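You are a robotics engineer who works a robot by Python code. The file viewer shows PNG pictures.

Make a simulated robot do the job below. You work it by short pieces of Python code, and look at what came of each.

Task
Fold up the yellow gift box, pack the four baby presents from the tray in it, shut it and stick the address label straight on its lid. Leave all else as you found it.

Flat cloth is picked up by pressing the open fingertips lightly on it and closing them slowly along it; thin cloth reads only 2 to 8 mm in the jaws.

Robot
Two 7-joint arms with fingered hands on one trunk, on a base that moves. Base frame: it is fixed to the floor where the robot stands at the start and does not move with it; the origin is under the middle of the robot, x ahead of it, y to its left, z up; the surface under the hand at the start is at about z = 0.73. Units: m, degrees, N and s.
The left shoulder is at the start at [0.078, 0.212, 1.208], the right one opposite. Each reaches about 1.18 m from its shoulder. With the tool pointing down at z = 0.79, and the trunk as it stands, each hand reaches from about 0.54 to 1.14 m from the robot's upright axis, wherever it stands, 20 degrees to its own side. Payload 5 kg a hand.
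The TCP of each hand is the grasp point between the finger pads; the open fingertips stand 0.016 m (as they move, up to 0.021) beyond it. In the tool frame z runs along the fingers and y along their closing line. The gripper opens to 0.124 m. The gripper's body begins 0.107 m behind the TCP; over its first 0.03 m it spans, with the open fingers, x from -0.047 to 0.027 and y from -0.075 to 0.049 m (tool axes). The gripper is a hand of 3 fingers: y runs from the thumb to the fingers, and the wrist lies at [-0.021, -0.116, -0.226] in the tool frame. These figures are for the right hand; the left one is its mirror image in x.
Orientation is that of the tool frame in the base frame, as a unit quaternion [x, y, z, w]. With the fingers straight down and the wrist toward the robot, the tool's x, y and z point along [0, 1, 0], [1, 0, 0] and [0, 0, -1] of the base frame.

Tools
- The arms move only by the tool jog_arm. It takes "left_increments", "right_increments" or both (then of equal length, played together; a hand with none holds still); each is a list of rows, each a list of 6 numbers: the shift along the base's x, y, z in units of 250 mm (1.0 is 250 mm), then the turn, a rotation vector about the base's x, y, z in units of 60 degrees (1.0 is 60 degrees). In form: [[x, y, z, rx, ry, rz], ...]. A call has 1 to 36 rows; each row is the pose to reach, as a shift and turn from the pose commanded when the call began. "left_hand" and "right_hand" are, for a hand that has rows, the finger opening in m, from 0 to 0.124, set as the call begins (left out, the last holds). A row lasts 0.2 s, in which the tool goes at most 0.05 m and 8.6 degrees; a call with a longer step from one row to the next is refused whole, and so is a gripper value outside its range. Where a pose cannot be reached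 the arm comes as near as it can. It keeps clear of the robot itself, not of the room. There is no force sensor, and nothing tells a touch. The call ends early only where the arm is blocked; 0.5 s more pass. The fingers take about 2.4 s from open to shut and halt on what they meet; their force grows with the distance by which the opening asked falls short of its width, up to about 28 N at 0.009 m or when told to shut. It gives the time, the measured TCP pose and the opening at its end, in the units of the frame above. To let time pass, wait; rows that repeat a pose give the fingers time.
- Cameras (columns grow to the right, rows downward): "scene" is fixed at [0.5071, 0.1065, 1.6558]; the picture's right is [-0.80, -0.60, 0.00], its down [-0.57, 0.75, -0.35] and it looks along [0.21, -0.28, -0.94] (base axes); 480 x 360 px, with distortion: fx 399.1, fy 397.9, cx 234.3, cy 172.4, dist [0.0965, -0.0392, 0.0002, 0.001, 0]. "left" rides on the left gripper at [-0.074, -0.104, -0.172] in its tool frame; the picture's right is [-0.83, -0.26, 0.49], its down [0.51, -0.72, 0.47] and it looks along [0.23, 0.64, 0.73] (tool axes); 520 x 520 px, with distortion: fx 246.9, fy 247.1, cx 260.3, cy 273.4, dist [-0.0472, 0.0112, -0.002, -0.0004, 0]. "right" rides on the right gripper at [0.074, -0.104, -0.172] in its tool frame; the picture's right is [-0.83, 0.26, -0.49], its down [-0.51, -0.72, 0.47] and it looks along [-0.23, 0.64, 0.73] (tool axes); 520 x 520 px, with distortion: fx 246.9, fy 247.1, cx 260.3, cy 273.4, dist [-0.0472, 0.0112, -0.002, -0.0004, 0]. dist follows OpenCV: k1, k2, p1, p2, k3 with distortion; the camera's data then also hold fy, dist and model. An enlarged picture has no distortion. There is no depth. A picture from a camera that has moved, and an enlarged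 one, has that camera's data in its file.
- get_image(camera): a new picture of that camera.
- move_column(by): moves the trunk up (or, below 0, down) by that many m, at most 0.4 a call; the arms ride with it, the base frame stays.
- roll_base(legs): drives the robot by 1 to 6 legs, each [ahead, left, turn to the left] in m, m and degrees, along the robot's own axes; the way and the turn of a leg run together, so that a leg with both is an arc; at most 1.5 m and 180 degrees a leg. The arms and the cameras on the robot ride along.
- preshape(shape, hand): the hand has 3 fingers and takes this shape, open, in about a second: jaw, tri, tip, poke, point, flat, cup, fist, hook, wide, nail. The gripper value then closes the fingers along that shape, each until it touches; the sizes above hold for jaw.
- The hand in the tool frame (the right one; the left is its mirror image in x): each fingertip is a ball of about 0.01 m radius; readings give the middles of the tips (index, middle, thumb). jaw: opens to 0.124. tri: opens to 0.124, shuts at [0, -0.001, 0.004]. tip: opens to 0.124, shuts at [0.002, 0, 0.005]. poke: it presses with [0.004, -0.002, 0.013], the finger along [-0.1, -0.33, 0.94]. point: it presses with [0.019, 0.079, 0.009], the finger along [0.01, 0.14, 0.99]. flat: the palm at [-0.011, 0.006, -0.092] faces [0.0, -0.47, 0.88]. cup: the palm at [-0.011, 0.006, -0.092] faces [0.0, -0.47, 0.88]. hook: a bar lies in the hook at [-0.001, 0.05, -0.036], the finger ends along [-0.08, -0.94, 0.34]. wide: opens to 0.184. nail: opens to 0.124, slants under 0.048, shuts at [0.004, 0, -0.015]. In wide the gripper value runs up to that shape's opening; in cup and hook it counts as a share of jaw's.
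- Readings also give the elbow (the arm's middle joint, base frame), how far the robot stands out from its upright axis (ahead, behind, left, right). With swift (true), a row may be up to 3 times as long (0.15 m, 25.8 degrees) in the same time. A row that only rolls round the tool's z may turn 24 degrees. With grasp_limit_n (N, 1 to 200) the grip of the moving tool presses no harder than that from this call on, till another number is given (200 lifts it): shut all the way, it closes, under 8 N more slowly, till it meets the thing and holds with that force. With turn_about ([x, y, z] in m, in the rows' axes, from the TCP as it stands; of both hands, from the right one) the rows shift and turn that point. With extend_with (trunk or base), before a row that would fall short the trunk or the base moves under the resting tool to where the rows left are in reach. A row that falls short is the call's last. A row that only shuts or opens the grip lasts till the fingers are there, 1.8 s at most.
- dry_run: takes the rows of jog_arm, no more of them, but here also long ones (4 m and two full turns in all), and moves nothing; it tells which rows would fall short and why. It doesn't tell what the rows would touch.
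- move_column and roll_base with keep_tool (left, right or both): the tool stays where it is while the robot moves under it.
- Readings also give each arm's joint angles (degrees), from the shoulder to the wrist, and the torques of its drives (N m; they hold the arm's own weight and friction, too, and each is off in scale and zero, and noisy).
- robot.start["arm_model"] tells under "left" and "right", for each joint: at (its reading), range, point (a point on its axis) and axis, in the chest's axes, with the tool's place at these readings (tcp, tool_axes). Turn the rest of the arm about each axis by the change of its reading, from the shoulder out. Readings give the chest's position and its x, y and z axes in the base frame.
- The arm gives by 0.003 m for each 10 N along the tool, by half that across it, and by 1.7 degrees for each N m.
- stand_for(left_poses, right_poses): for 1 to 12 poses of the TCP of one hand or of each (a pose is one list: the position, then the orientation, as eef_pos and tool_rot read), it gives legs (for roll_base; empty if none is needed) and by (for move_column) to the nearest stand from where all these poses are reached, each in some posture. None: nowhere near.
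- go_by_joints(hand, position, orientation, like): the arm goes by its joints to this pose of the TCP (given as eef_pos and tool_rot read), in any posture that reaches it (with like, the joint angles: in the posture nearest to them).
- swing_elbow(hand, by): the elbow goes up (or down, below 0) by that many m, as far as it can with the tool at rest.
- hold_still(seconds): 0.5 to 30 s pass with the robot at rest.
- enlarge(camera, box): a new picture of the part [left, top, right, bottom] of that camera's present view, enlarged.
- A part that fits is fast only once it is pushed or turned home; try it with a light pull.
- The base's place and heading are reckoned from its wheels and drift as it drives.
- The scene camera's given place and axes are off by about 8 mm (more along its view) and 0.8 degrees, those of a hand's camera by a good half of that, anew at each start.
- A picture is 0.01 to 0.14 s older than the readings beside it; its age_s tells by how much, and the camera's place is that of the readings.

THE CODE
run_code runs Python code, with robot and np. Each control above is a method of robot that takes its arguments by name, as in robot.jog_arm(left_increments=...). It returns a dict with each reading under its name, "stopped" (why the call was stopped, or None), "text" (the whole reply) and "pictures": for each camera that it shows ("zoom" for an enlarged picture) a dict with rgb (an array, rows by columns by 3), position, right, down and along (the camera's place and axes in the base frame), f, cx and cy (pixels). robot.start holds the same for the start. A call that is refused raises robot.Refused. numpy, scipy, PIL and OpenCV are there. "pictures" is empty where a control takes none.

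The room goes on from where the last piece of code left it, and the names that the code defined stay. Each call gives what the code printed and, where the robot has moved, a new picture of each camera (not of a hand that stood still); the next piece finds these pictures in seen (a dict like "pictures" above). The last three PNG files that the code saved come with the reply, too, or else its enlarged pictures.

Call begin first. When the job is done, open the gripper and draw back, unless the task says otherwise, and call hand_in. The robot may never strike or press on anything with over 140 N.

Request:
begin()

```text
The code runs in /workdir/runs/start0.
time: 0.0
left_eef_pos: [0.6366, 0.1898, 0.9937]
left_tool_rot: [0.707, 0.707, 0.0, 0.0]
left_finger_gap: 0.1237
left_shape: jaw
left_fingertips: [[-0.0084, 0.0713, 0.004], [0.0164, 0.0706, 0.0052], [0.0, -0.072, 0.0024]]
left_joint angles: [83.0, 52.5, -45.6, 131.7, 47.8, -97.5, 59.4]
left_joint torques: [32.77, 10.68, 15.22, 2.51, -1.0, 0.63, 0.12]
left_elbow: [0.3442, 0.5753, 1.0444]
right_eef_pos: [0.6031, -0.3432, 0.9222]
right_tool_rot: [0.707, 0.707, 0.001, 0.001]
right_finger_gap: 0.1236
right_shape: jaw
right_fingertips: [[0.009, 0.0716, 0.0044], [-0.0168, 0.0716, 0.0055], [0.0005, -0.0718, 0.0024]]
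right_joint angles: [0.2, 123.3, 5.7, 132.1, 45.2, -36.9, 88.4]
right_joint torques: [22.4, 17.7, 14.64, -4.69, -0.62, 0.04, 0.26]
right_elbow: [0.2375, -0.6066, 1.4237]
trunk travel left (down, up): [-0.403, 0.161]
robot x, y, heading: [-0.002, 0.0037, -0.1]
stands out: [0.732, 0.27, 0.667, 0.707]
chest position: [0.0595, 0.0, 1.2176]
chest axes: [[0.8704, 0.0, -0.4924], [0.0, 1.0, 0.0], [0.4924, 0.0, 0.8704]]
at 0 s; pictures: scene, right, left
```

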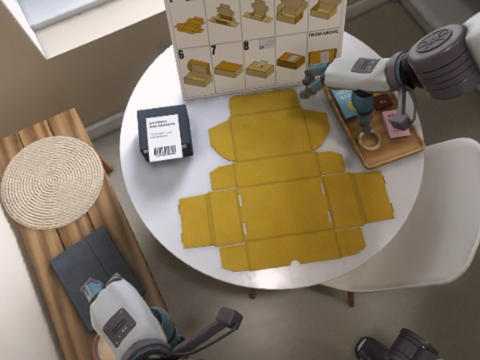

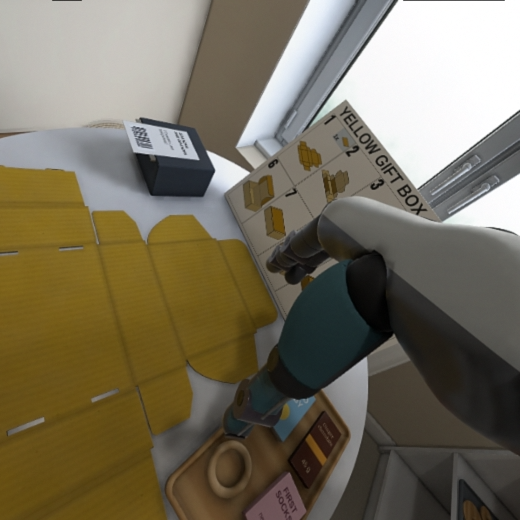

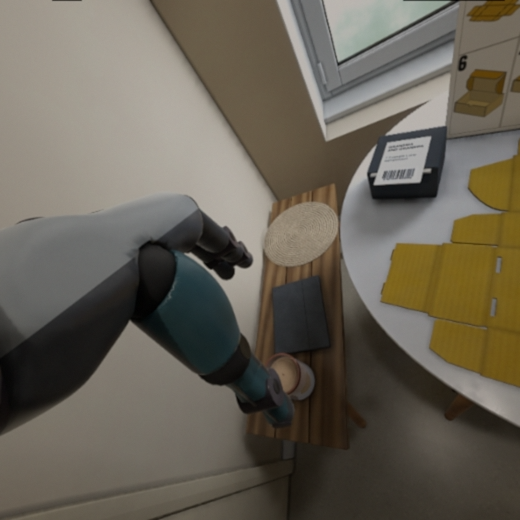

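```python
import numpy as np, json
from PIL import Image
print({k:(v if k not in('pictures',) else None) for k,v in robot.start.items() if k!='text'})
print(robot.start['pictures']['scene'].keys())
for c,p in robot.start['pictures'].items():
    print(c,{k:v for k,v in p.items() if k!='rgb'})
r=robot.enlarge(camera='scene',box=[160,0,350,110])
z=r['pictures']['zoom']; print(z['rgb'].shape, {k:v for k,v in z.items() if k!='rgb'})
r=robot.enlarge(camera='scene',box=[170,80,410,290])
r=robot.enlarge(camera='scene',box=[310,60,440,180])
```

```text
{'stopped': None, 'time': 0.0, 'left_eef_pos': [0.6366, 0.1898, 0.9937], 'left_tool_rot': [0.707, 0.707, 0.0, 0.0], 'left_finger_gap': 0.1237, 'left_shape': 'jaw', 'left_fingertips': [[-0.0084, 0.0713, 0.004], [0.0164, 0.0706, 0.0052], [0.0, -0.072, 0.0024]], 'left_joint angles': [83.0, 52.5, -45.6, 131.7, 47.8, -97.5, 59.4], 'left_joint torques': [32.77, 10.68, 15.22, 2.51, -1.0, 0.63, 0.12], 'left_elbow': [0.3442, 0.5753, 1.0444], 'right_eef_pos': [0.6031, -0.3432, 0.9222], 'right_tool_rot': [0.707, 0.707, 0.001, 0.001], 'right_finger_gap': 0.1236, 'right_shape': 'jaw', 'right_fingertips': [[0.009, 0.0716, 0.0044], [-0.0168, 0.0716, 0.0055], [0.0005, -0.0718, 0.0024]], 'right_joint angles': [0.2, 123.3, 5.7, 132.1, 45.2, -36.9, 88.4], 'right_joint torques': [22.4, 17.7, 14.64, -4.69, -0.62, 0.04, 0.26], 'right_elbow': [0.2375, -0.6066, 1.4237], 'trunk travel left (down, up)': [-0.403, 0.161], 'robot x, y, heading': [-0.002, 0.0037, -0.1], 'stands out': [0.732, 0.27, 0.667, 0.707], 'chest position': [0.0595, 0.0, 1.2176], 'chest axes': [[0.8704, 0.0, -0.4924], [0.0, 1.0, 0.0], [0.4924, 0.0, 0.8704]], 'pictures': None, 'arm_model': {'left': {'at': [82.99, 52.53, -45.64, 131.71, 47.84, -97.47, 59.37], 'range': [[-66.0, 170.0], [-23.0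, 147.0], [-147.0, 147.0], [2.0, 144.0], [-164.0, 164.0], [-115.0, 115.0], [-172.0, 172.0]], 'point': [[0.02, 0.1279, 0.0], [0.02, 0.2117, 0.0], [0.1066, 0.3256, -0.0107], [0.3321, 0.5758, -0.0131], [0.3755, 0.4662, 0.0727], [0.4002, 0.2101, 0.2276], [0.4507, 0.2101, 0.2057]], 'axis': [[0.0, -1.0, 0.0], [0.1221, 0.0, 0.9925], [-0.6037, -0.7937, 0.0743], [0.4635, -0.4253, -0.7774], [-0.0825, 0.8527, -0.5158], [-0.3429, -0.5102, -0.7887], [-0.9171, -0.0001, 0.3988]], 'slides': [False, False, False, False, False, False, False], 'tcp': [0.6121, 0.1888, 0.0884], 'tool_axes': [[-0.0004, 1.0, -0.0007], [0.8704, 0.0007, 0.4924], [0.4924, -0.0004, -0.8704]]}, 'right': {'at': [0.25, 123.35, 5.74, 132.08, 45.18, -36.94, 88.41], 'range': [[-66.0, 170.0], [-23.0, 147.0], [-147.0, 147.0], [2.0, 144.0], [-164.0, 164.0], [-115.0, 115.0], [-172.0, 172.0]], 'point': [[0.02, -0.128, 0.0], [0.02, -0.2117, 0.0], [0.0197, -0.3316, 0.0789], [0.0546, -0.6094, 0.2661], [0.183, -0.5455, 0.2401], [0.4051, -0.3651, 0.149], [0.4556, -0.3651, 0.1271]], 'axis': [[0.0, -1.0, 0.0], [-1.0, 0.0, -0.0043], [-0.0024, -0.8354, 0.5497], [-0.1036, 0.547, 0.8307], [0.7398, 0.6006, -0.3032], [0.3985, -0.0281, 0.9168], [0.9171, -0.0001, -0.3986]], 'slides': [False, False, False, False, False, False, False], 'tcp': [0.617, -0.3438, 0.0098], 'tool_axes': [[0.0003, 1.0, 0.0002], [0.8703, -0.0003, 0.4925], [0.4925, 0.0001, -0.8703]]}}}
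dict_keys(['position', 'right', 'down', 'along', 'f', 'cx', 'cy', 'fy', 'dist', 'model', 'age_s', 'rgb'])
scene {'position': array([0.5071, 0.1065, 1.6558]), 'right': array([-0.797, -0.604,  0.   ]), 'down': array([-0.5656,  0.7463, -0.3508]), 'along': array([ 0.2119, -0.2796, -0.9364]), 'f': 399.1, 'cx': 234.3, 'cy': 172.4, 'fy': 397.9, 'dist': array([ 0.0965, -0.0392,  0.0002,  0.001 ,  0.    ]), 'model': 'radial', 'age_s': 0.091}
right {'position': array([ 0.4977, -0.2707,  1.0933]), 'right': array([ 0.2616, -0.8305,  0.4917]), 'down': array([-0.7219, -0.5065, -0.4715]), 'along': array([ 0.6407, -0.2316, -0.732 ]), 'f': 246.9, 'cx': 260.3, 'cy': 273.4, 'fy': 247.1, 'dist': array([-0.0472,  0.0112, -0.002 , -0.0004,  0.    ]), 'model': 'radial', 'age_s': 0.035}
left {'position': array([0.5329, 0.113 , 1.1665]), 'right': array([-0.2621, -0.8298, -0.4926]), 'down': array([-0.7224,  0.5072, -0.47  ]), 'along': array([ 0.6399,  0.2327, -0.7324]), 'f': 246.9, 'cx': 260.3, 'cy': 273.4, 'fy': 247.1, 'dist': array([-0.0472,  0.0112, -0.002 , -0.0004,  0.    ]), 'model': 'radial', 'age_s': 0.031}
(358, 480, 3) {'position': array([0.5071, 0.1065, 1.6558]), 'right': array([-0.797, -0.604,  0.   ]), 'down': array([-0.5656,  0.7463, -0.3508]), 'along': array([ 0.2119, -0.2796, -0.9364]), 'f': 1016.7, 'cx': 188.3, 'cy': 474.8, 'age_s': 0.091}
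at 0 s; pictures: 002_zoom.png, 003_zoom.png, 004_zoom.png
```

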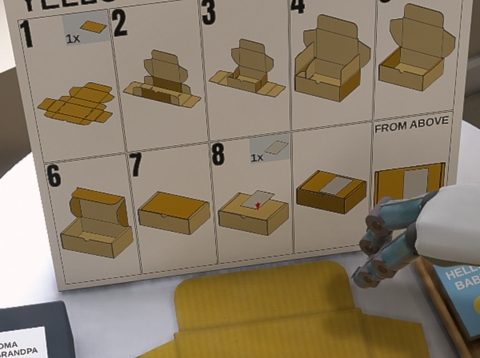

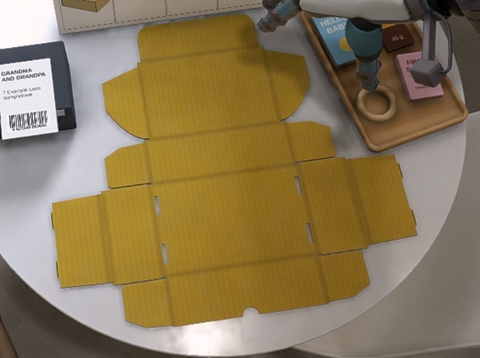

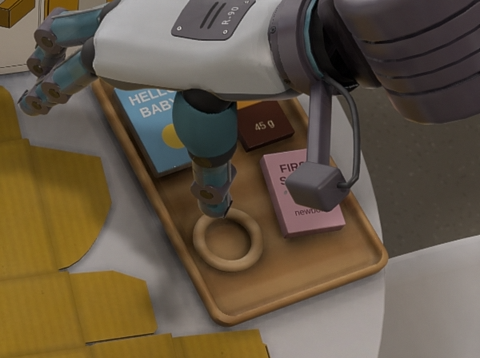

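```python
def zoom(cam,box,name=None,scale=2):
    r=robot.enlarge(camera=cam,box=box)
    z=r['pictures']['zoom']
    if name:
        im=Image.fromarray(z['rgb']); im=im.resize((im.width*scale,im.height*scale),Image.LANCZOS); im.save(name)
    return z
zoom('scene',[165,0,245,60],'a.png');zoom('scene',[235,0,345,60],'b.png');zoom('scene',[175,40,345,100],'c.png')
```

```text
at 0 s; pictures: a.png, b.png, c.png
```

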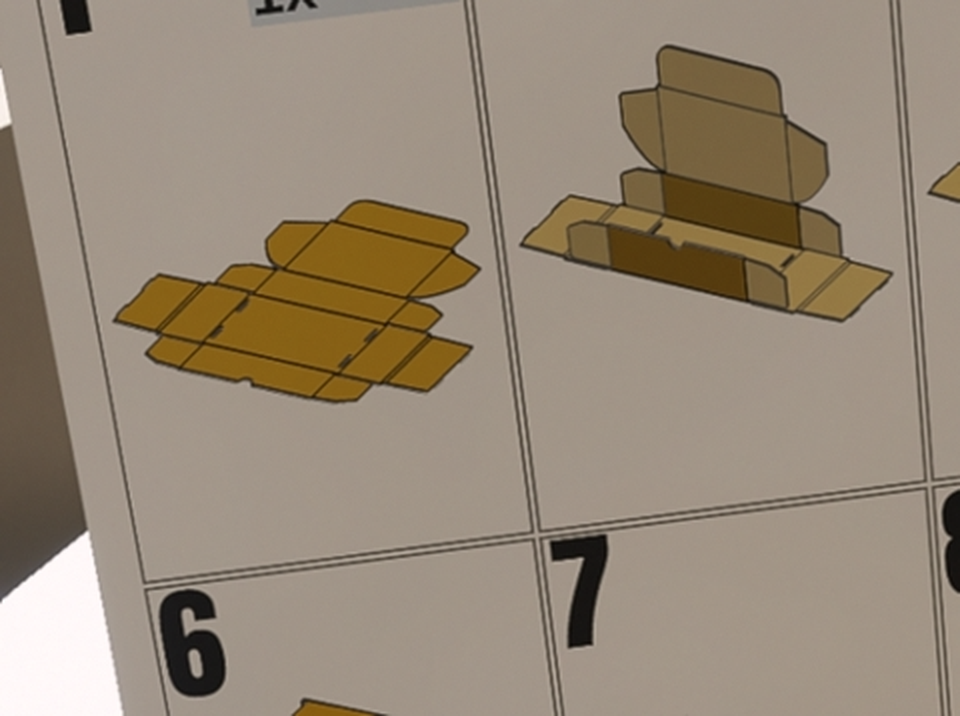

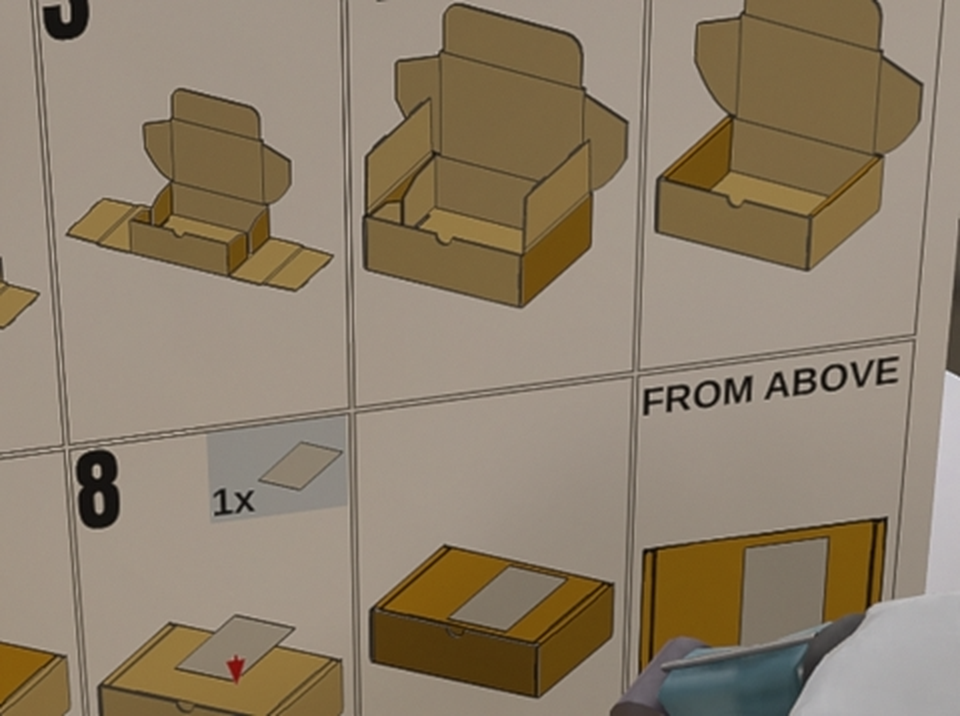

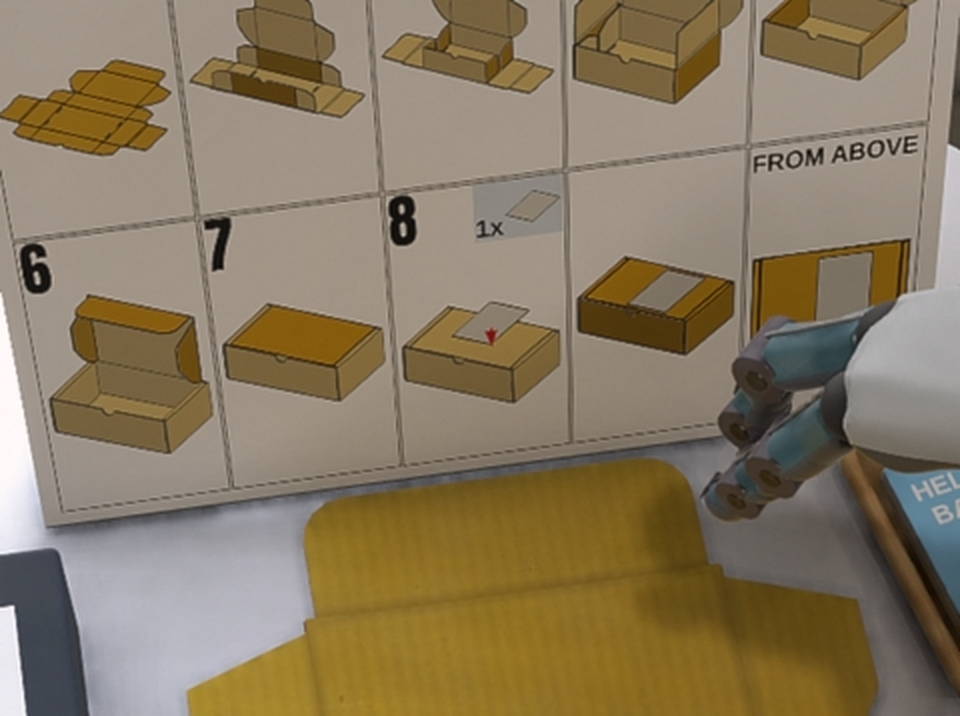

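```python
import cv2
from scipy.spatial.transform import Rotation as Rot
from PIL import ImageDraw
def camK(p):
    return np.array([[p['f'],0,p['cx']],[0,p.get('fy',p['f']),p['cy']],[0,0,1.]])
def camD(p):
    return np.array(p['dist'],float) if 'dist' in p and p['dist'] is not None else np.zeros(5)
def camR(p):
    R=np.array([p['right'],p['down'],p['along']],float)
    U,S,Vt=np.linalg.svd(R); return U@Vt
def ray(p,uv):
    n=cv2.undistortPoints(np.array([[uv]],float),camK(p),camD(p))[0,0]
    d=camR(p).T@np.array([n[0],n[1],1.]); return d/np.linalg.norm(d)
def onplane(p,uv,z):
    d=ray(p,uv); o=np.array(p['position']); return o+d*(z-o[2])/d[2]
def proj(p,P):
    P=np.atleast_2d(np.array(P,float)); C=(P-np.array(p['position']))@camR(p).T
    x=C[:,0]/C[:,2]; y=C[:,1]/C[:,2]; k1,k2,p1,p2,k3=camD(p)
    r2=x*x+y*y; g=1+k1*r2+k2*r2**2+k3*r2**3
    xd=x*g+2*p1*x*y+p2*(r2+2*x*x); yd=y*g+p1*(r2+2*y*y)+2*p2*x*y
    K=camK(p); out=np.stack([K[0,0]*xd+K[0,2],K[1,1]*yd+K[1,2]],1)
    out[C[:,2]<=0.01]=-1e4
    return out
def tri(obs):
    A=np.zeros((3,3));b=np.zeros(3)
    for p,uv in obs:
        d=ray(p,uv); M=np.eye(3)-np.outer(d,d); A+=M; b+=M@np.array(p['position'])
    X=np.linalg.solve(A,b)
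    err=[np.linalg.norm(np.cross(ray(p,uv),X-np.array(p['position']))) for p,uv in obs]
    return X,np.round(err,4)
def ortho(p,z,xr,yr,res=0.001,grid=0.05,name=None):
    # up = +x, left = +y
    xs=np.arange(xr[1],xr[0],-res); ys=np.arange(yr[1],yr[0],-res)
    X,Y=np.meshgrid(xs,ys,indexing='ij')
    uv=proj(p,np.stack([X.ravel(),Y.ravel(),np.full(X.size,z)],1)).astype(np.float32)
    im=cv2.remap(p['rgb'],uv[:,0].reshape(X.shape),uv[:,1].reshape(X.shape),cv2.INTER_CUBIC)
    I=Image.fromarray(im); D=ImageDraw.Draw(I,'RGBA')
    if grid:
        for x in np.arange(np.ceil(xr[0]/grid)*grid,xr[1],grid):
            r=(xr[1]-x)/res; D.line([(0,r),(I.width,r)],fill=(0,0,255,70)); D.text((2,r),f'{x:.2f}',fill=(255,0,0,255))
        for y in np.arange(np.ceil(yr[0]/grid)*grid,yr[1],grid):
            c=(yr[1]-y)/res; D.line([(c,0),(c,I.height)],fill=(0,0,255,70)); D.text((c+2,2),f'{y:.2f}',fill=(255,0,0,255))
    if name: I.save(name)
    return I
S0=robot.start['pictures']
ortho(S0['scene'],0.73,(0.25,1.2),(-0.7,0.3),name='a.png')
ortho(S0['right'],0.73,(0.25,1.2),(-0.7,0.3),name='b.png')
ortho(S0['left'],0.73,(0.25,1.2),(-0.7,0.3),name='c.png')
```

```text
at 0 s; pictures: a.png, b.png, c.png
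```

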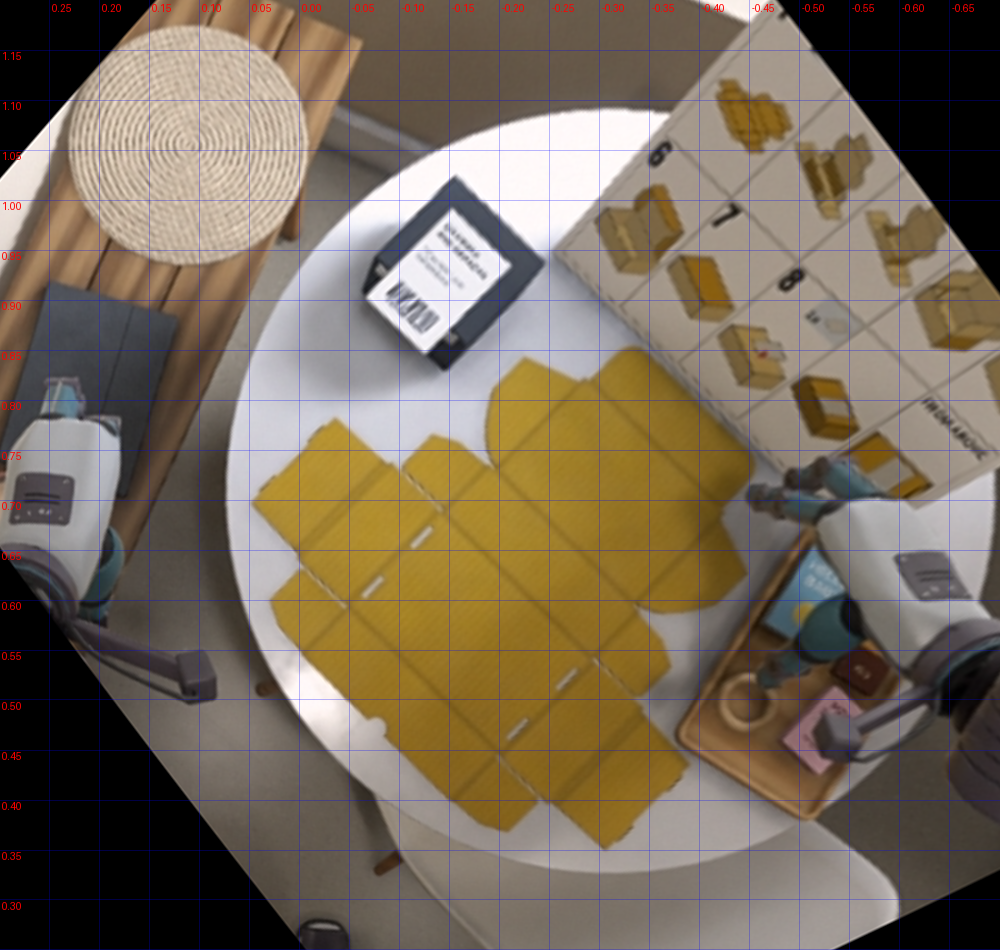

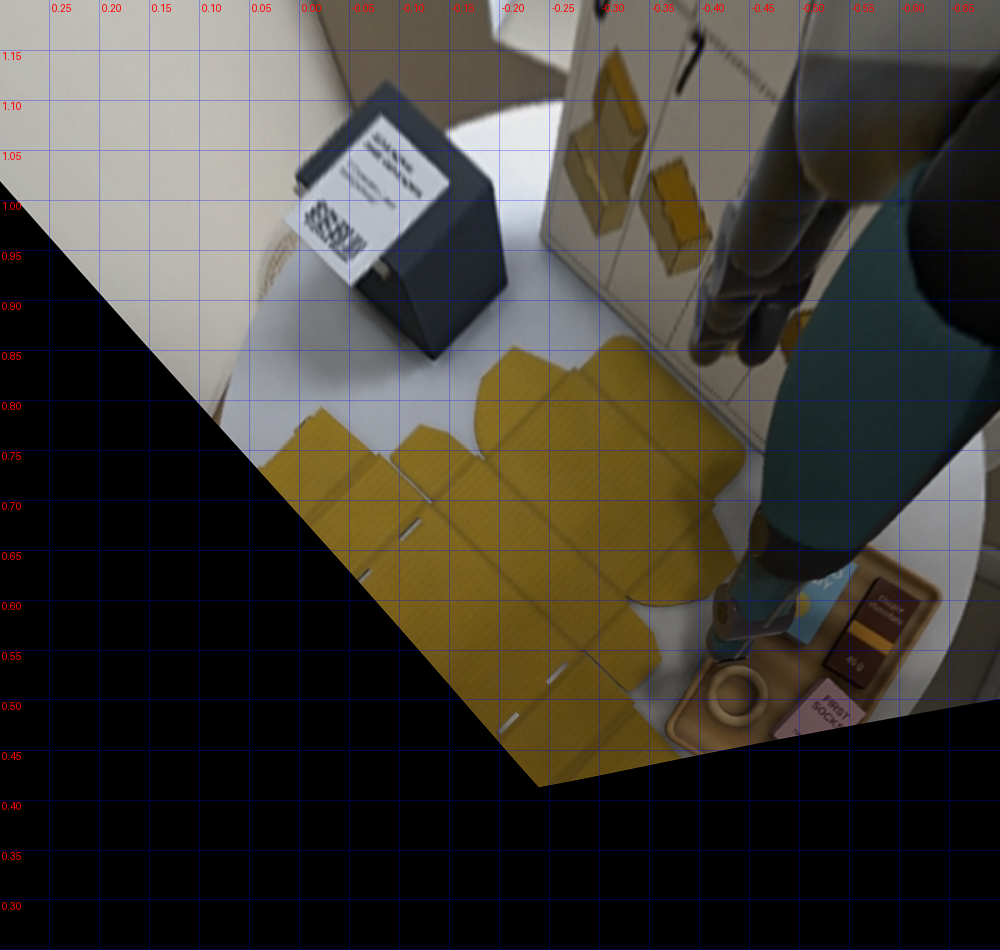

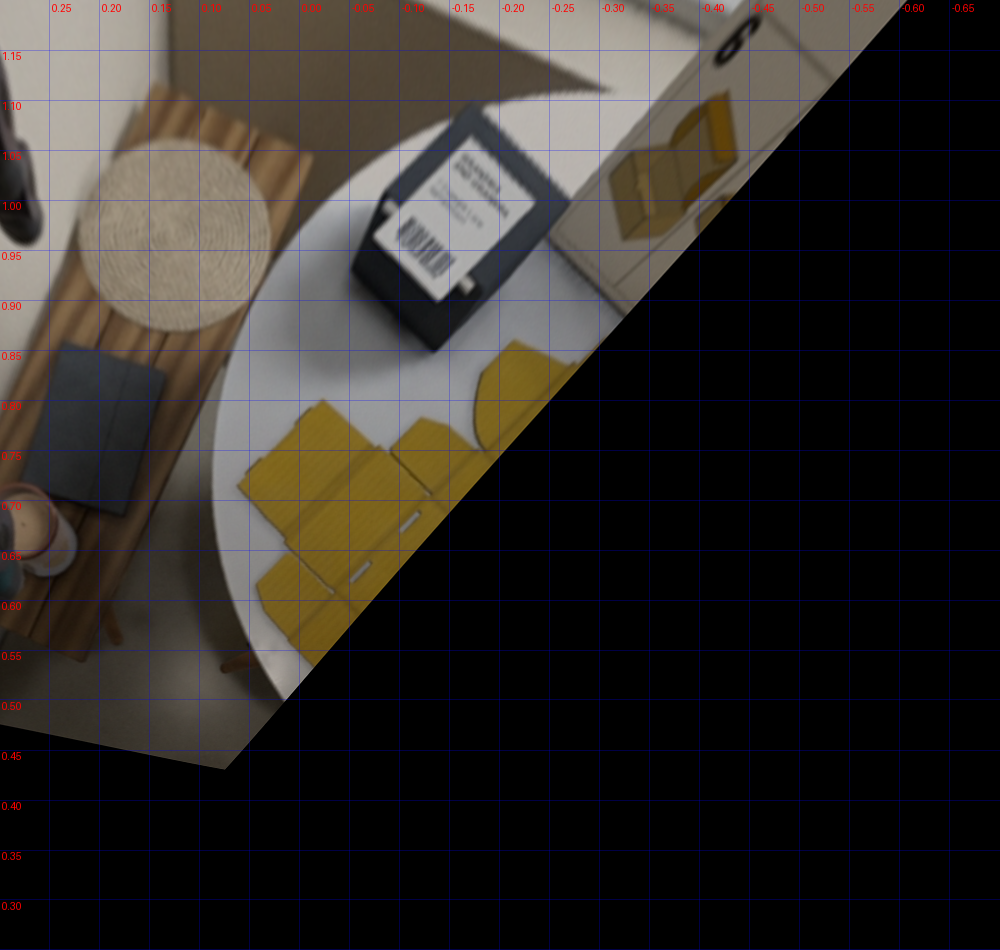

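```python
import time,os
print(os.cpu_count())
for n,c in zip('abc',['scene','left','right']):
    im=Image.fromarray(S0[c]['rgb']); im=im.resize((im.width*2,im.height*2),Image.LANCZOS); im.save(n+'.png')
print([m for m in dir(robot) if not m.startswith('_')])
```

```text
2
['Refused', 'start']
at 0 s; pictures: a.png, b.png, c.png
```

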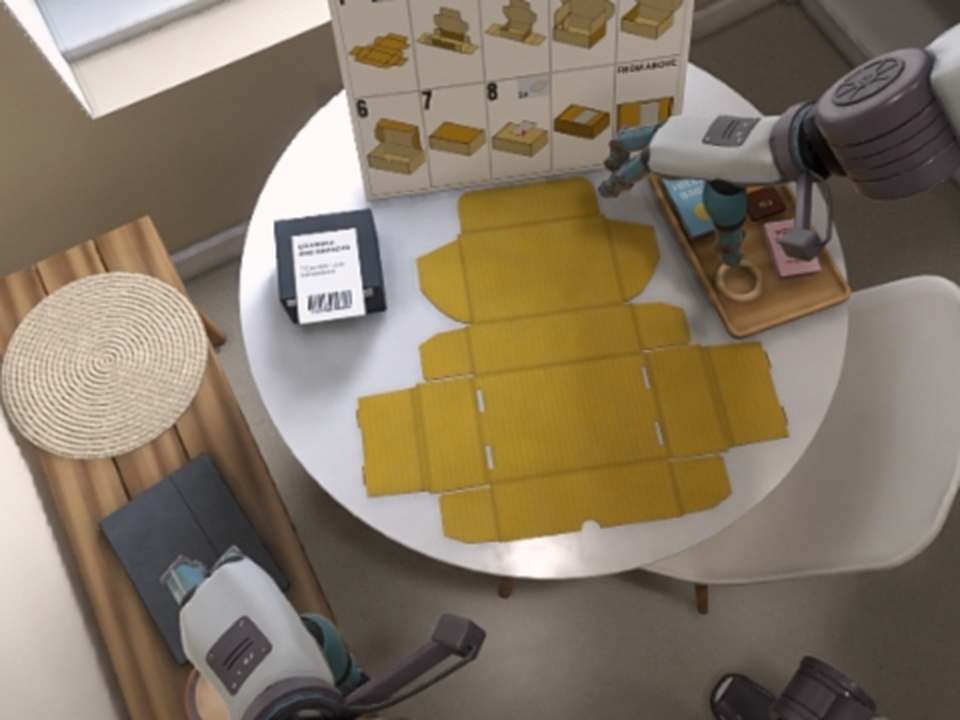

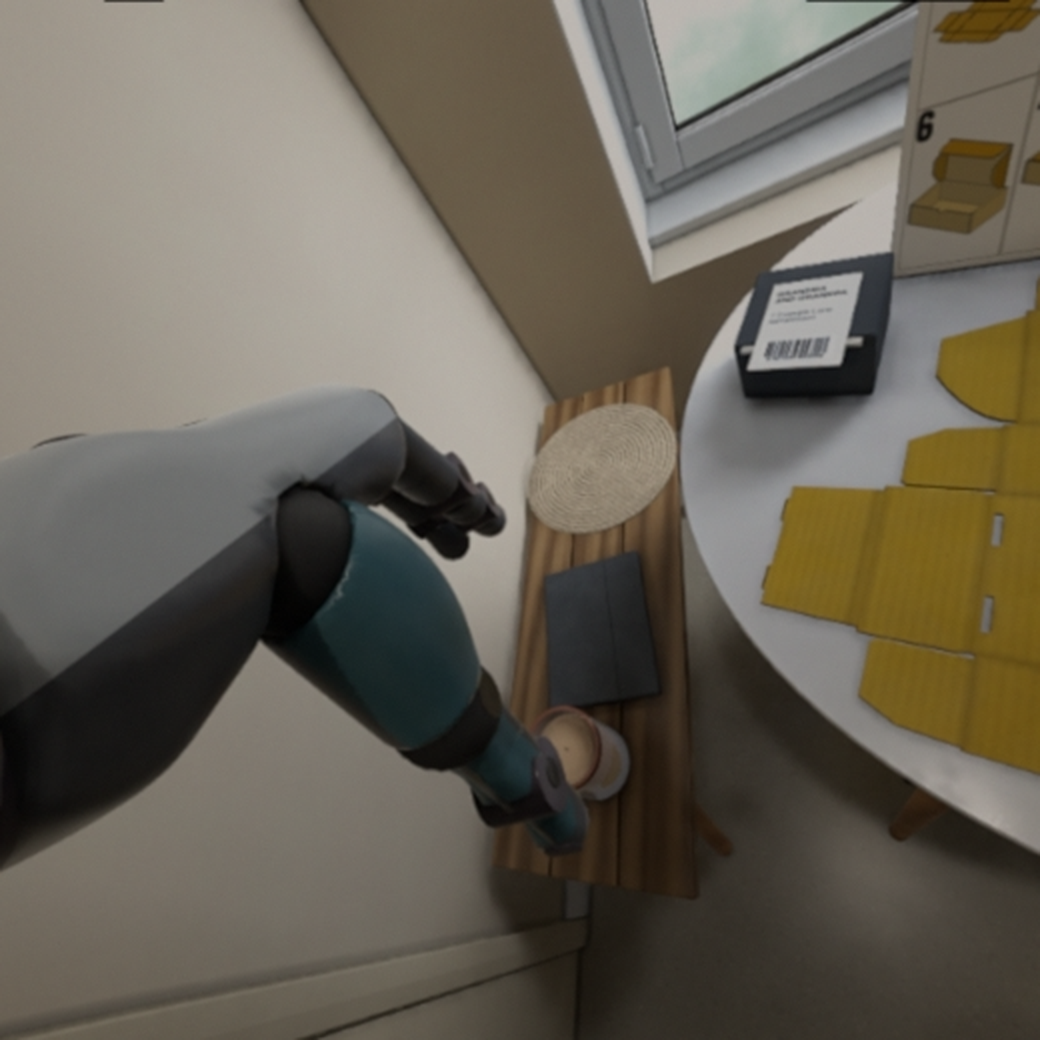

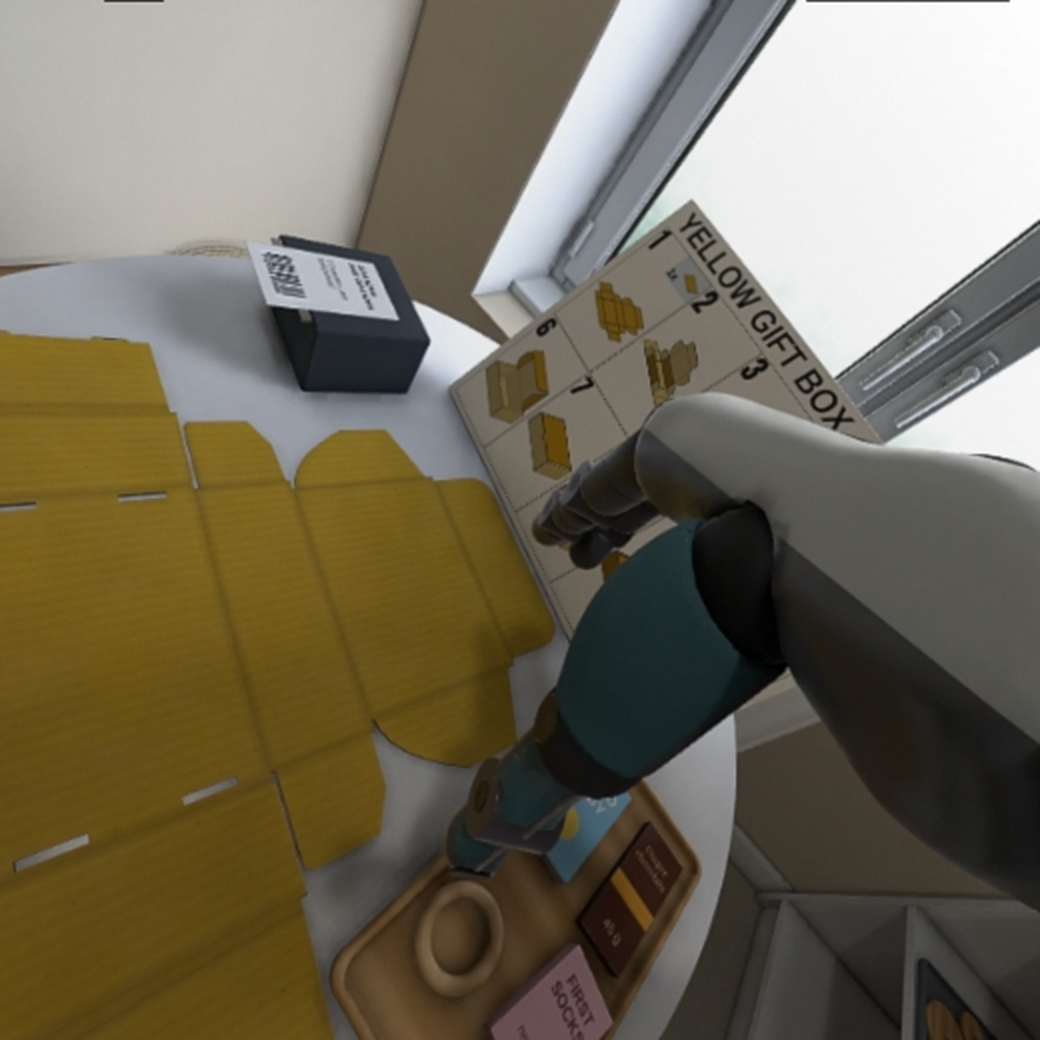

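```python
np.set_printoptions(precision=4,suppress=True,linewidth=160)
s,l,r_=S0['scene'],S0['left'],S0['right']
h=lambda *a:(a[0]/2-0.25,a[1]/2-0.25)
print('bench corner',tri([(s,h(149,215)),(l,h(669,368))]))
print('folder corner',tri([(s,h(205,453)),(l,h(637,551))]))
print('sill corner',tri([(s,h(85,116)),(l,h(653,282)),(r_,h(472,295))]))
print('board BL',tri([(s,h(369,199)),(l,h(893,277)),(r_,h(449,388))]))
print('label FL',tri([(s,h(299,324)),(l,h(747,371)),(r_,h(245,242))]))
print('label FR',tri([(s,h(366,315)),(l,h(841,367)),(r_,h(268,304))]))
print('label BR',tri([(s,h(355,227)),(l,h(863,272)),(r_,h(398,321))]))
print('label BL',tri([(s,h(291,234)),(l,h(775,284)),(r_,h(373,262))]))
print('slot',tri([(s,h(480,401)),(l,h(997,529)),(r_,h(142,496))]))
print('wall floor',onplane(l,h(588,900),0),onplane(l,h(578,1030),0))
for uv in [(495,866),(697,897),(545,406),(669,368)]: print('bench',onplane(l,h(*uv),0.45))
print('wheel',onplane(s,h(735,695),0.05),onplane(s,h(820,690),0.1))
print('chair leg',onplane(s,h(702,612),0.0),onplane(s,h(505,595),0.0))
for uv in [(650,570),(760,582),(900,560),(950,480),(950,290)]: print('chair',onplane(s,h(*uv),0.46),onplane(s,h(*uv),0.8))
print('shelf',onplane(r_,h(765,900),0),onplane(r_,h(765,900),0.5))
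```

```text
bench corner (array([ 1.3458, -0.1   ,  0.4652]), array([0.012, 0.012]))
folder corner (array([0.9591, 0.1354, 0.534 ]), array([0.0083, 0.0083]))
sill corner (array([ 1.4873, -0.1584,  0.5563]), array([0.0053, 0.006 , 0.0029]))
board BL (array([ 0.9467, -0.2422,  0.7433]), array([0.0095, 0.0091, 0.0005]))
label FL (array([ 0.8751, -0.0443,  0.8098]), array([0.0083, 0.0099, 0.0021]))
label FR (array([ 0.8223, -0.0981,  0.8102]), array([0.0094, 0.0097, 0.0014]))
label BR (array([ 0.9036, -0.1769,  0.8104]), array([0.009 , 0.0095, 0.0018]))
label BL (array([ 0.9551, -0.1231,  0.8134]), array([0.0084, 0.0089, 0.0015]))
slot (array([ 0.669 , -0.1126,  0.736 ]), array([0.0098, 0.0098, 0.0008]))
wall floor [0.6075 0.611  0.    ] [0.4141 0.7097 0.    ]
bench [0.658  0.5446 0.45  ]
bench [0.5419 0.2831 0.45  ]
bench [1.4943 0.1672 0.45  ]
bench [ 1.3658 -0.0926  0.45  ]
wheel [ 0.0799 -0.1238  0.05  ] [-0.0175 -0.2142  0.1   ]
chair leg [ 0.188  -0.2192  0.    ] [ 0.5081 -0.0114  0.    ]
chair [ 0.3635 -0.1324  0.46  ] [ 0.4043 -0.0644  0.8   ]
chair [ 0.2334 -0.2132  0.46  ] [ 0.3112 -0.1223  0.8   ]
chair [ 0.0956 -0.3593  0.46  ] [ 0.2126 -0.2269  0.8   ]
chair [ 0.0907 -0.5068  0.46  ] [ 0.2091 -0.3324  0.8   ]
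chair [ 0.2243 -0.7885  0.46  ] [ 0.3047 -0.534   0.8   ]
shelf [ 0.8138 -1.6305  0.    ] [ 0.6692 -1.0086  0.5   ]
at 0 s; pictures: none, as the robot has not moved
```

```python
ST={'last':robot.start}
def pose(hand,r=None):
    r=r or ST['last']; return np.array(r[hand+'_eef_pos'],float),Rot.from_quat(r[hand+'_tool_rot'])
CMD={hn:pose(hn) for hn in('left','right')}
def sync(hands=('left','right')):
    for hn in hands: CMD[hn]=pose(hn)
def upd(r):
    ST['last']=r; return r
def status(r=None):
    r=r or ST['last']
    for hn in('left','right'):
        p,R=pose(hn,r); e=np.array(r[hn+'_elbow'])
        print(hn,p,'err',(p-CMD[hn][0]).round(4),'aerr',np.degrees((R*CMD[hn][1].inv()).as_rotvec()).round(1),'gap',r[hn+'_finger_gap'],'q',r[hn+'_joint angles'],'elb',e,'wallgap',round(0.81-0.42*e[0]-0.906*e[1],3))
    print('t',r['time'],'stopped',r['stopped'])
from scipy.spatial.transform import Slerp
def interp(p0,R0,p1,R1,n):
    sl=Slerp([0,1],Rot.concatenate([R0,R1]))
    return [(p0+(p1-p0)*k/n,sl(k/n)) for k in range(1,n+1)]
def nsteps(p0,R0,p1,R1,step,astep):
    return max(1,int(np.ceil(np.linalg.norm(p1-p0)/step-1e-6)),int(np.ceil(np.degrees((R1*R0.inv()).magnitude())/astep-1e-6)))
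def torows(hn,path):
    p0,R0=CMD[hn]
    return [list(map(float,np.r_[(p-p0)/0.25,np.degrees((R*R0.inv()).as_rotvec())/60])) for p,R in path]
def play(left=None,right=None,lg=None,rg=None,**kw):
    P={'left':left,'right':right}; G={'left':lg,'right':rg}
    for hn in P:
        if P[hn] is None and G[hn] is not None: P[hn]=[CMD[hn]]
    n=max(len(v) for v in P.values() if v is not None)
    for hn in P:
        if P[hn] is not None: P[hn]=list(P[hn])+[P[hn][-1]]*(n-len(P[hn]))
    i=0
    while i<n:
        j=min(n,i+36)
        # keep total turn per call below 150 deg
        for hn in P:
            if P[hn] is not None:
                for k in range(i,j):
                    if np.degrees((P[hn][k][1]*CMD[hn][1].inv()).magnitude())>150: j=max(i+1,k);break
        a=dict(kw)
        for hn in P:
            if P[hn] is not None:
                a[hn+'_increments']=torows(hn,P[hn][i:j])
                if G[hn] is not None and i==0: a[hn+'_hand']=float(G[hn])
        r=upd(robot.jog_arm(**a))
        if r['stopped']:
            print('STOPPED:',r['stopped']); sync([hn for hn in P if P[hn] is not None]); return r
        for hn in P:
            if P[hn] is not None: CMD[hn]=P[hn][j-1]
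        i=j
    return r
def mkpath(hn,wps,step=0.03,astep=6):
    p0,R0=CMD[hn]; out=[]
    for p,R in wps:
        p=p0 if p is None else np.array(p,float); R=R0 if R is None else R
        out+=interp(p0,R0,p,R,nsteps(p0,R0,p,R,step,astep)); p0,R0=p,R
    return out
def mv(hn,p=None,R=None,g=None,step=0.03,astep=6,**kw):
    path=mkpath(hn,[(p,R)],step,astep)
    return play(**{hn:path,hn[0]+'g':g},**kw)
def mvs(hn,wps,g=None,step=0.03,astep=6,**kw):
    return play(**{hn:mkpath(hn,wps,step,astep),hn[0]+'g':g},**kw)
def dry(hn,wps,step=0.05,astep=10):
    path=mkpath(hn,wps,step,astep)
    if len(path)>36: path=[path[int(i)] for i in np.linspace(0,len(path)-1,36)]
    r=robot.dry_run(**{hn+'_increments':torows(hn,path)}); return r['text']
RD=Rot.from_matrix(np.array([[0,1,0],[1,0,0],[0,0,-1.]]).T)
def Rz(a): return Rot.from_euler('z',a,degrees=True)
def Ry(a): return Rot.from_euler('y',a,degrees=True)
def Rx(a): return Rot.from_euler('x',a,degrees=True)
AM=robot.start['arm_model']
def fk_chest(hn,q):
    m=AM[hn]; R=np.eye(3); t=np.zeros(3); pts=[]; axs=[]
    for i in range(7):
        a=np.array(m['axis'][i]); a=a/np.linalg.norm(a); c=np.array(m['point'][i])
        pts.append(R@c+t); axs.append(R@a)
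        Ri=Rot.from_rotvec(a*np.radians(q[i]-m['at'][i])).as_matrix()
        t=t+R@(c-Ri@c); R=R@Ri
    return R@np.array(m['tcp'])+t,R@np.array(m['tool_axes']).T,np.array(pts),np.array(axs)
def chest(r=None):
    r=r or ST['last']; return np.array(r['chest position']),np.array(r['chest axes']).T
def fk(hn,q,ch=None):
    c,A=ch or chest(); p,R,pts,axs=fk_chest(hn,q); return A@p+c,A@R,pts@A.T+c,axs@A.T
for hn in('left','right'):
    print(fk(hn,ST['last'][hn+'_joint angles']))
r=mv('right',[0.60,-0.30,1.02],RD); print(r['text']); status()
```

```text
(array([0.6361, 0.1888, 0.9936]), array([[-0.0017,  1.0001,  0.001 ],
       [ 1.    ,  0.0017, -0.0008],
       [-0.0008,  0.001 , -1.0001]]), array([[0.0769, 0.1279, 1.2078],
       [0.0769, 0.2117, 1.2078],
       [0.1471, 0.3256, 1.1558],
       [0.3423, 0.5756, 1.0426],
       [0.4223, 0.4661, 1.0961],
       [0.52  , 0.2101, 1.219 ],
       [0.5532, 0.2101, 1.1751]]), array([[ 0.    , -1.    ,  0.    ],
       [ 0.5949,  0.    ,  0.8039],
       [-0.4893, -0.7934,  0.3621],
       [ 0.0212, -0.4259, -0.9046],
       [-0.3255,  0.8525, -0.4091],
       [-0.6861, -0.5106, -0.5183],
       [-0.6026, -0.0004,  0.7981]]))
(array([ 0.6006, -0.3437,  0.9214]), array([[ 0.0005,  1.    , -0.0017],
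       [ 1.    , -0.0005,  0.0014],
       [ 0.0013, -0.0017, -1.    ]]), array([[ 0.0769, -0.128 ,  1.2078],
       [ 0.0769, -0.2117,  1.2078],
       [ 0.1155, -0.3317,  1.2764],
       [ 0.2381, -0.6096,  1.4219],
       [ 0.3369, -0.5457,  1.3359],
       [ 0.4851, -0.3653,  1.1471],
       [ 0.5182, -0.3652,  1.1031]]), array([[ 0.    , -1.    ,  0.    ],
       [-0.8721,  0.    ,  0.4894],
       [ 0.2686, -0.8359,  0.4788],
       [ 0.3204,  0.5463,  0.7739],
       [ 0.4939,  0.6008, -0.6286],
       [ 0.7993, -0.0292,  0.6002],
       [ 0.6005,  0.0009, -0.7996]]))
time: 1.4
left_eef_pos: [0.6365, 0.1896, 0.9935]
left_tool_rot: [0.707, 0.707, 0.0, 0.0]
left_finger_gap: 0.1237
left_shape: jaw
left_fingertips: [[-0.0084, 0.0713, 0.004], [0.0164, 0.0706, 0.0052], [0.0, -0.072, 0.0024]]
left_joint angles: [82.8, 52.6, -45.7, 131.7, 47.8, -97.4, 59.4]
left_joint torques: [32.54, 10.77, 15.37, 2.1, -1.01, 0.69, 0.12]
left_elbow: [0.3442, 0.5753, 1.0444]
right_eef_pos: [0.5983, -0.3011, 1.0221]
right_tool_rot: [0.707, 0.707, 0.001, 0.001]
right_finger_gap: 0.1238
right_shape: jaw
right_fingertips: [[0.009, 0.0716, 0.0044], [-0.0168, 0.0716, 0.0055], [0.0005, -0.0718, 0.0024]]
right_joint angles: [10.6, 132.0, 7.7, 134.7, 62.7, -36.3, 83.7]
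right_joint torques: [21.68, 16.69, 13.99, -7.81, -0.52, 0.12, 0.31]
right_elbow: [0.2194, -0.564, 1.5029]
right joints allow a turn about the tool's z of: [120.0, -20.0]
trunk travel left (down, up): [-0.403, 0.161]
robot x, y, heading: [-0.0021, 0.0037, -0.1]
stands out: [0.732, 0.27, 0.666, 0.661]
chest position: [0.0593, -0.0009, 1.2187]
chest axes: [[0.8709, 0.0002, -0.4914], [0.0, 1.0, 0.0003], [0.4914, -0.0003, 0.8709]]
left [0.6365 0.1896 0.9935] err [-0.0001 -0.0002 -0.0002] aerr [0. 0. 0.] gap 0.1237 q [82.8, 52.6, -45.7, 131.7, 47.8, -97.4, 59.4] elb [0.3442 0.5753 1.0444] wallgap 0.144
right [ 0.5983 -0.3011  1.0221] err [-0.0017 -0.0011  0.0021] aerr [ 0.  -0.2  0. ] gap 0.1238 q [10.6, 132.0, 7.7, 134.7, 62.7, -36.3, 83.7] elb [ 0.2194 -0.564   1.5029] wallgap 1.229
t 1.4 stopped None
at 1 s; pictures: scene, right
```

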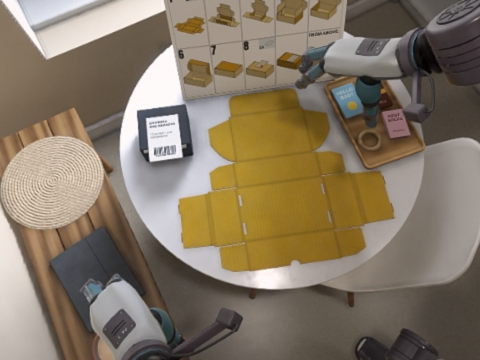

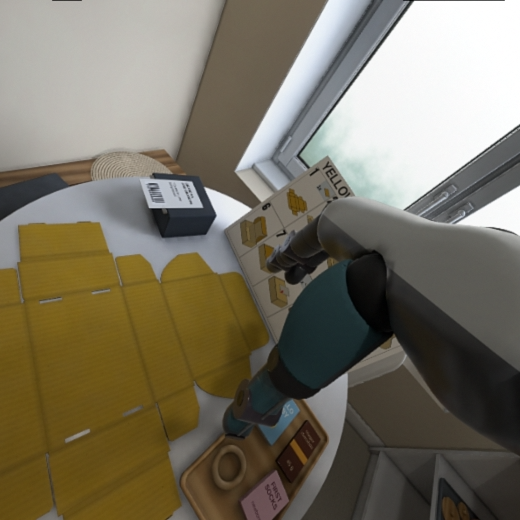

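```python
CAMT={'right':(np.array([0.074,-0.104,-0.172]),np.array([[-0.83,0.26,-0.49],[-0.51,-0.72,0.47],[-0.23,0.64,0.73]])),
      'left':(np.array([-0.074,-0.104,-0.172]),np.array([[-0.83,-0.26,0.49],[0.51,-0.72,0.47],[0.23,0.64,0.73]]))}
for yaw,pit in [(90,0),(90,30),(100,45),(120,30),(90,60)]:
    R=Ry(pit)*Rz(yaw)*RD
    print(yaw,pit,'look',R.apply(CAMT['right'][1][2]).round(2),'wrist',R.apply([-0.021,-0.116,-0.226]).round(2))
    print(dry('right',[([0.52,-0.25,1.08],R)]))
```

```text
90 0 look [ 0.23  0.64 -0.73] wrist [ 0.02 -0.12  0.23]
every row is in reach
right fingertips at the last pose, as now bent (base frame): [[0.51, -0.18, 1.076], [0.535, -0.179, 1.075], [0.519, -0.323, 1.079]]
90 30 look [-0.17  0.64 -0.75] wrist [ 0.13 -0.12  0.19]
every row is in reach
right fingertips at the last pose, as now bent (base frame): [[0.509, -0.18, 1.081], [0.531, -0.179, 1.068], [0.518, -0.323, 1.079]]
100 45 look [-0.43  0.67 -0.6 ] wrist [ 0.19 -0.11  0.13]
every row is in reach
right fingertips at the last pose, as now bent (base frame): [[0.501, -0.182, 1.092], [0.518, -0.177, 1.074], [0.527, -0.321, 1.07]]
120 30 look [-0.47  0.67 -0.57] wrist [ 0.18 -0.09  0.16]
every row is in reach
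right fingertips at the last pose, as now bent (base frame): [[0.48, -0.194, 1.098], [0.498, -0.18, 1.087], [0.55, -0.313, 1.061]]
90 60 look [-0.52  0.64 -0.56] wrist [ 0.21 -0.12  0.09]
every row is in reach
right fingertips at the last pose, as now bent (base frame): [[0.511, -0.18, 1.086], [0.523, -0.179, 1.064], [0.518, -0.323, 1.079]]
at 1 s; pictures: scene
```

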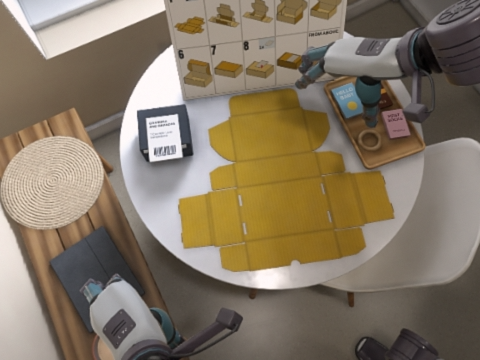

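```python
r=mv('right',[0.52,-0.25,1.08],Ry(45)*Rz(100)*RD); status()
im=Image.fromarray(r['pictures']['right']['rgb']).resize((1040,1040),Image.LANCZOS); im.save('a.png')
```

```text
left [0.6374 0.1874 0.9926] err [ 0.0008 -0.0024 -0.0011] aerr [0. 0. 0.] gap 0.1237 q [83.3, 52.5, -45.5, 131.8, 48.0, -97.7, 59.3] elb [0.3447 0.5733 1.0354] wallgap 0.146
right [ 0.52   -0.2496  1.0807] err [0.     0.0004 0.0007] aerr [ 0.1 -0.   0. ] gap 0.1239 q [-32.4, 124.3, 52.4, 100.0, 162.4, -90.5, -55.7] elb [ 0.3484 -0.5941  1.3224] wallgap 1.202
t 5.3 stopped None
Traceback (most recent call last):
  File "code8", line 3, in <module>
    im=Image.fromarray(r['pictures']['right']['rgb']).resize((1040,1040),Image.LANCZOS); im.save('a.png')
                       ~~~~~~~~~~~~~^^^^^^^^^
KeyError: 'right'
at 5 s; pictures: scene, right
```

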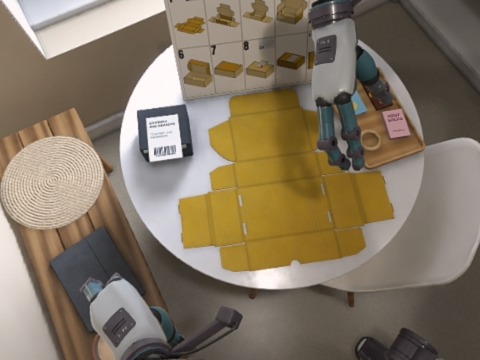

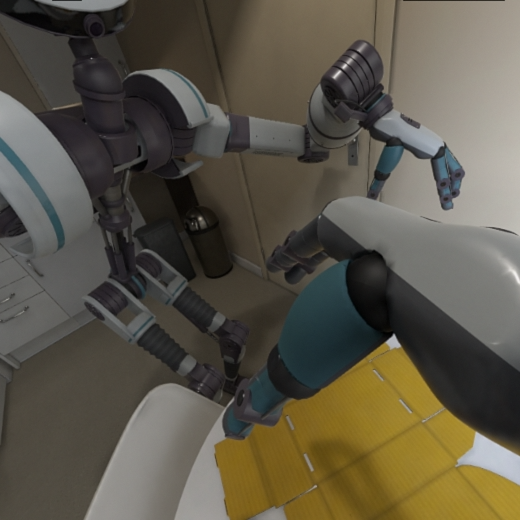

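```python
p=seen['right']
im=Image.fromarray(p['rgb']).resize((1040,1040),Image.LANCZOS); im.save('a.png')
for n,uv in [('bin',(218,278)),('box',(165,290)),('box2',(196,278)),('cab',(90,318)),('cab2',(15,362)),('wall',(262,276)),('wall2',(300,293)),('foot',(232,390))]:
    print(n,onplane(p,uv,0))
ortho(p,0.0,(-1.5,0.8),(-1.0,1.5),res=0.003,grid=0.25,name='b.png')
print(tri([(s,h(691,0)),(s,h(691,0))]) if 0 else '')
```

```text
bin [-0.6476  0.8973  0.    ]
box [-1.0626  0.6525  0.    ]
box2 [-0.8628  0.8567  0.    ]
cab [-1.534   0.1924  0.    ]
cab2 [-1.7692 -0.3283  0.    ]
wall [-0.2662  0.9947  0.    ]
wall2 [0.0991 0.8649 0.    ]
foot [-0.0314  0.0639  0.    ]
at 5 s; pictures: a.png, b.png
```

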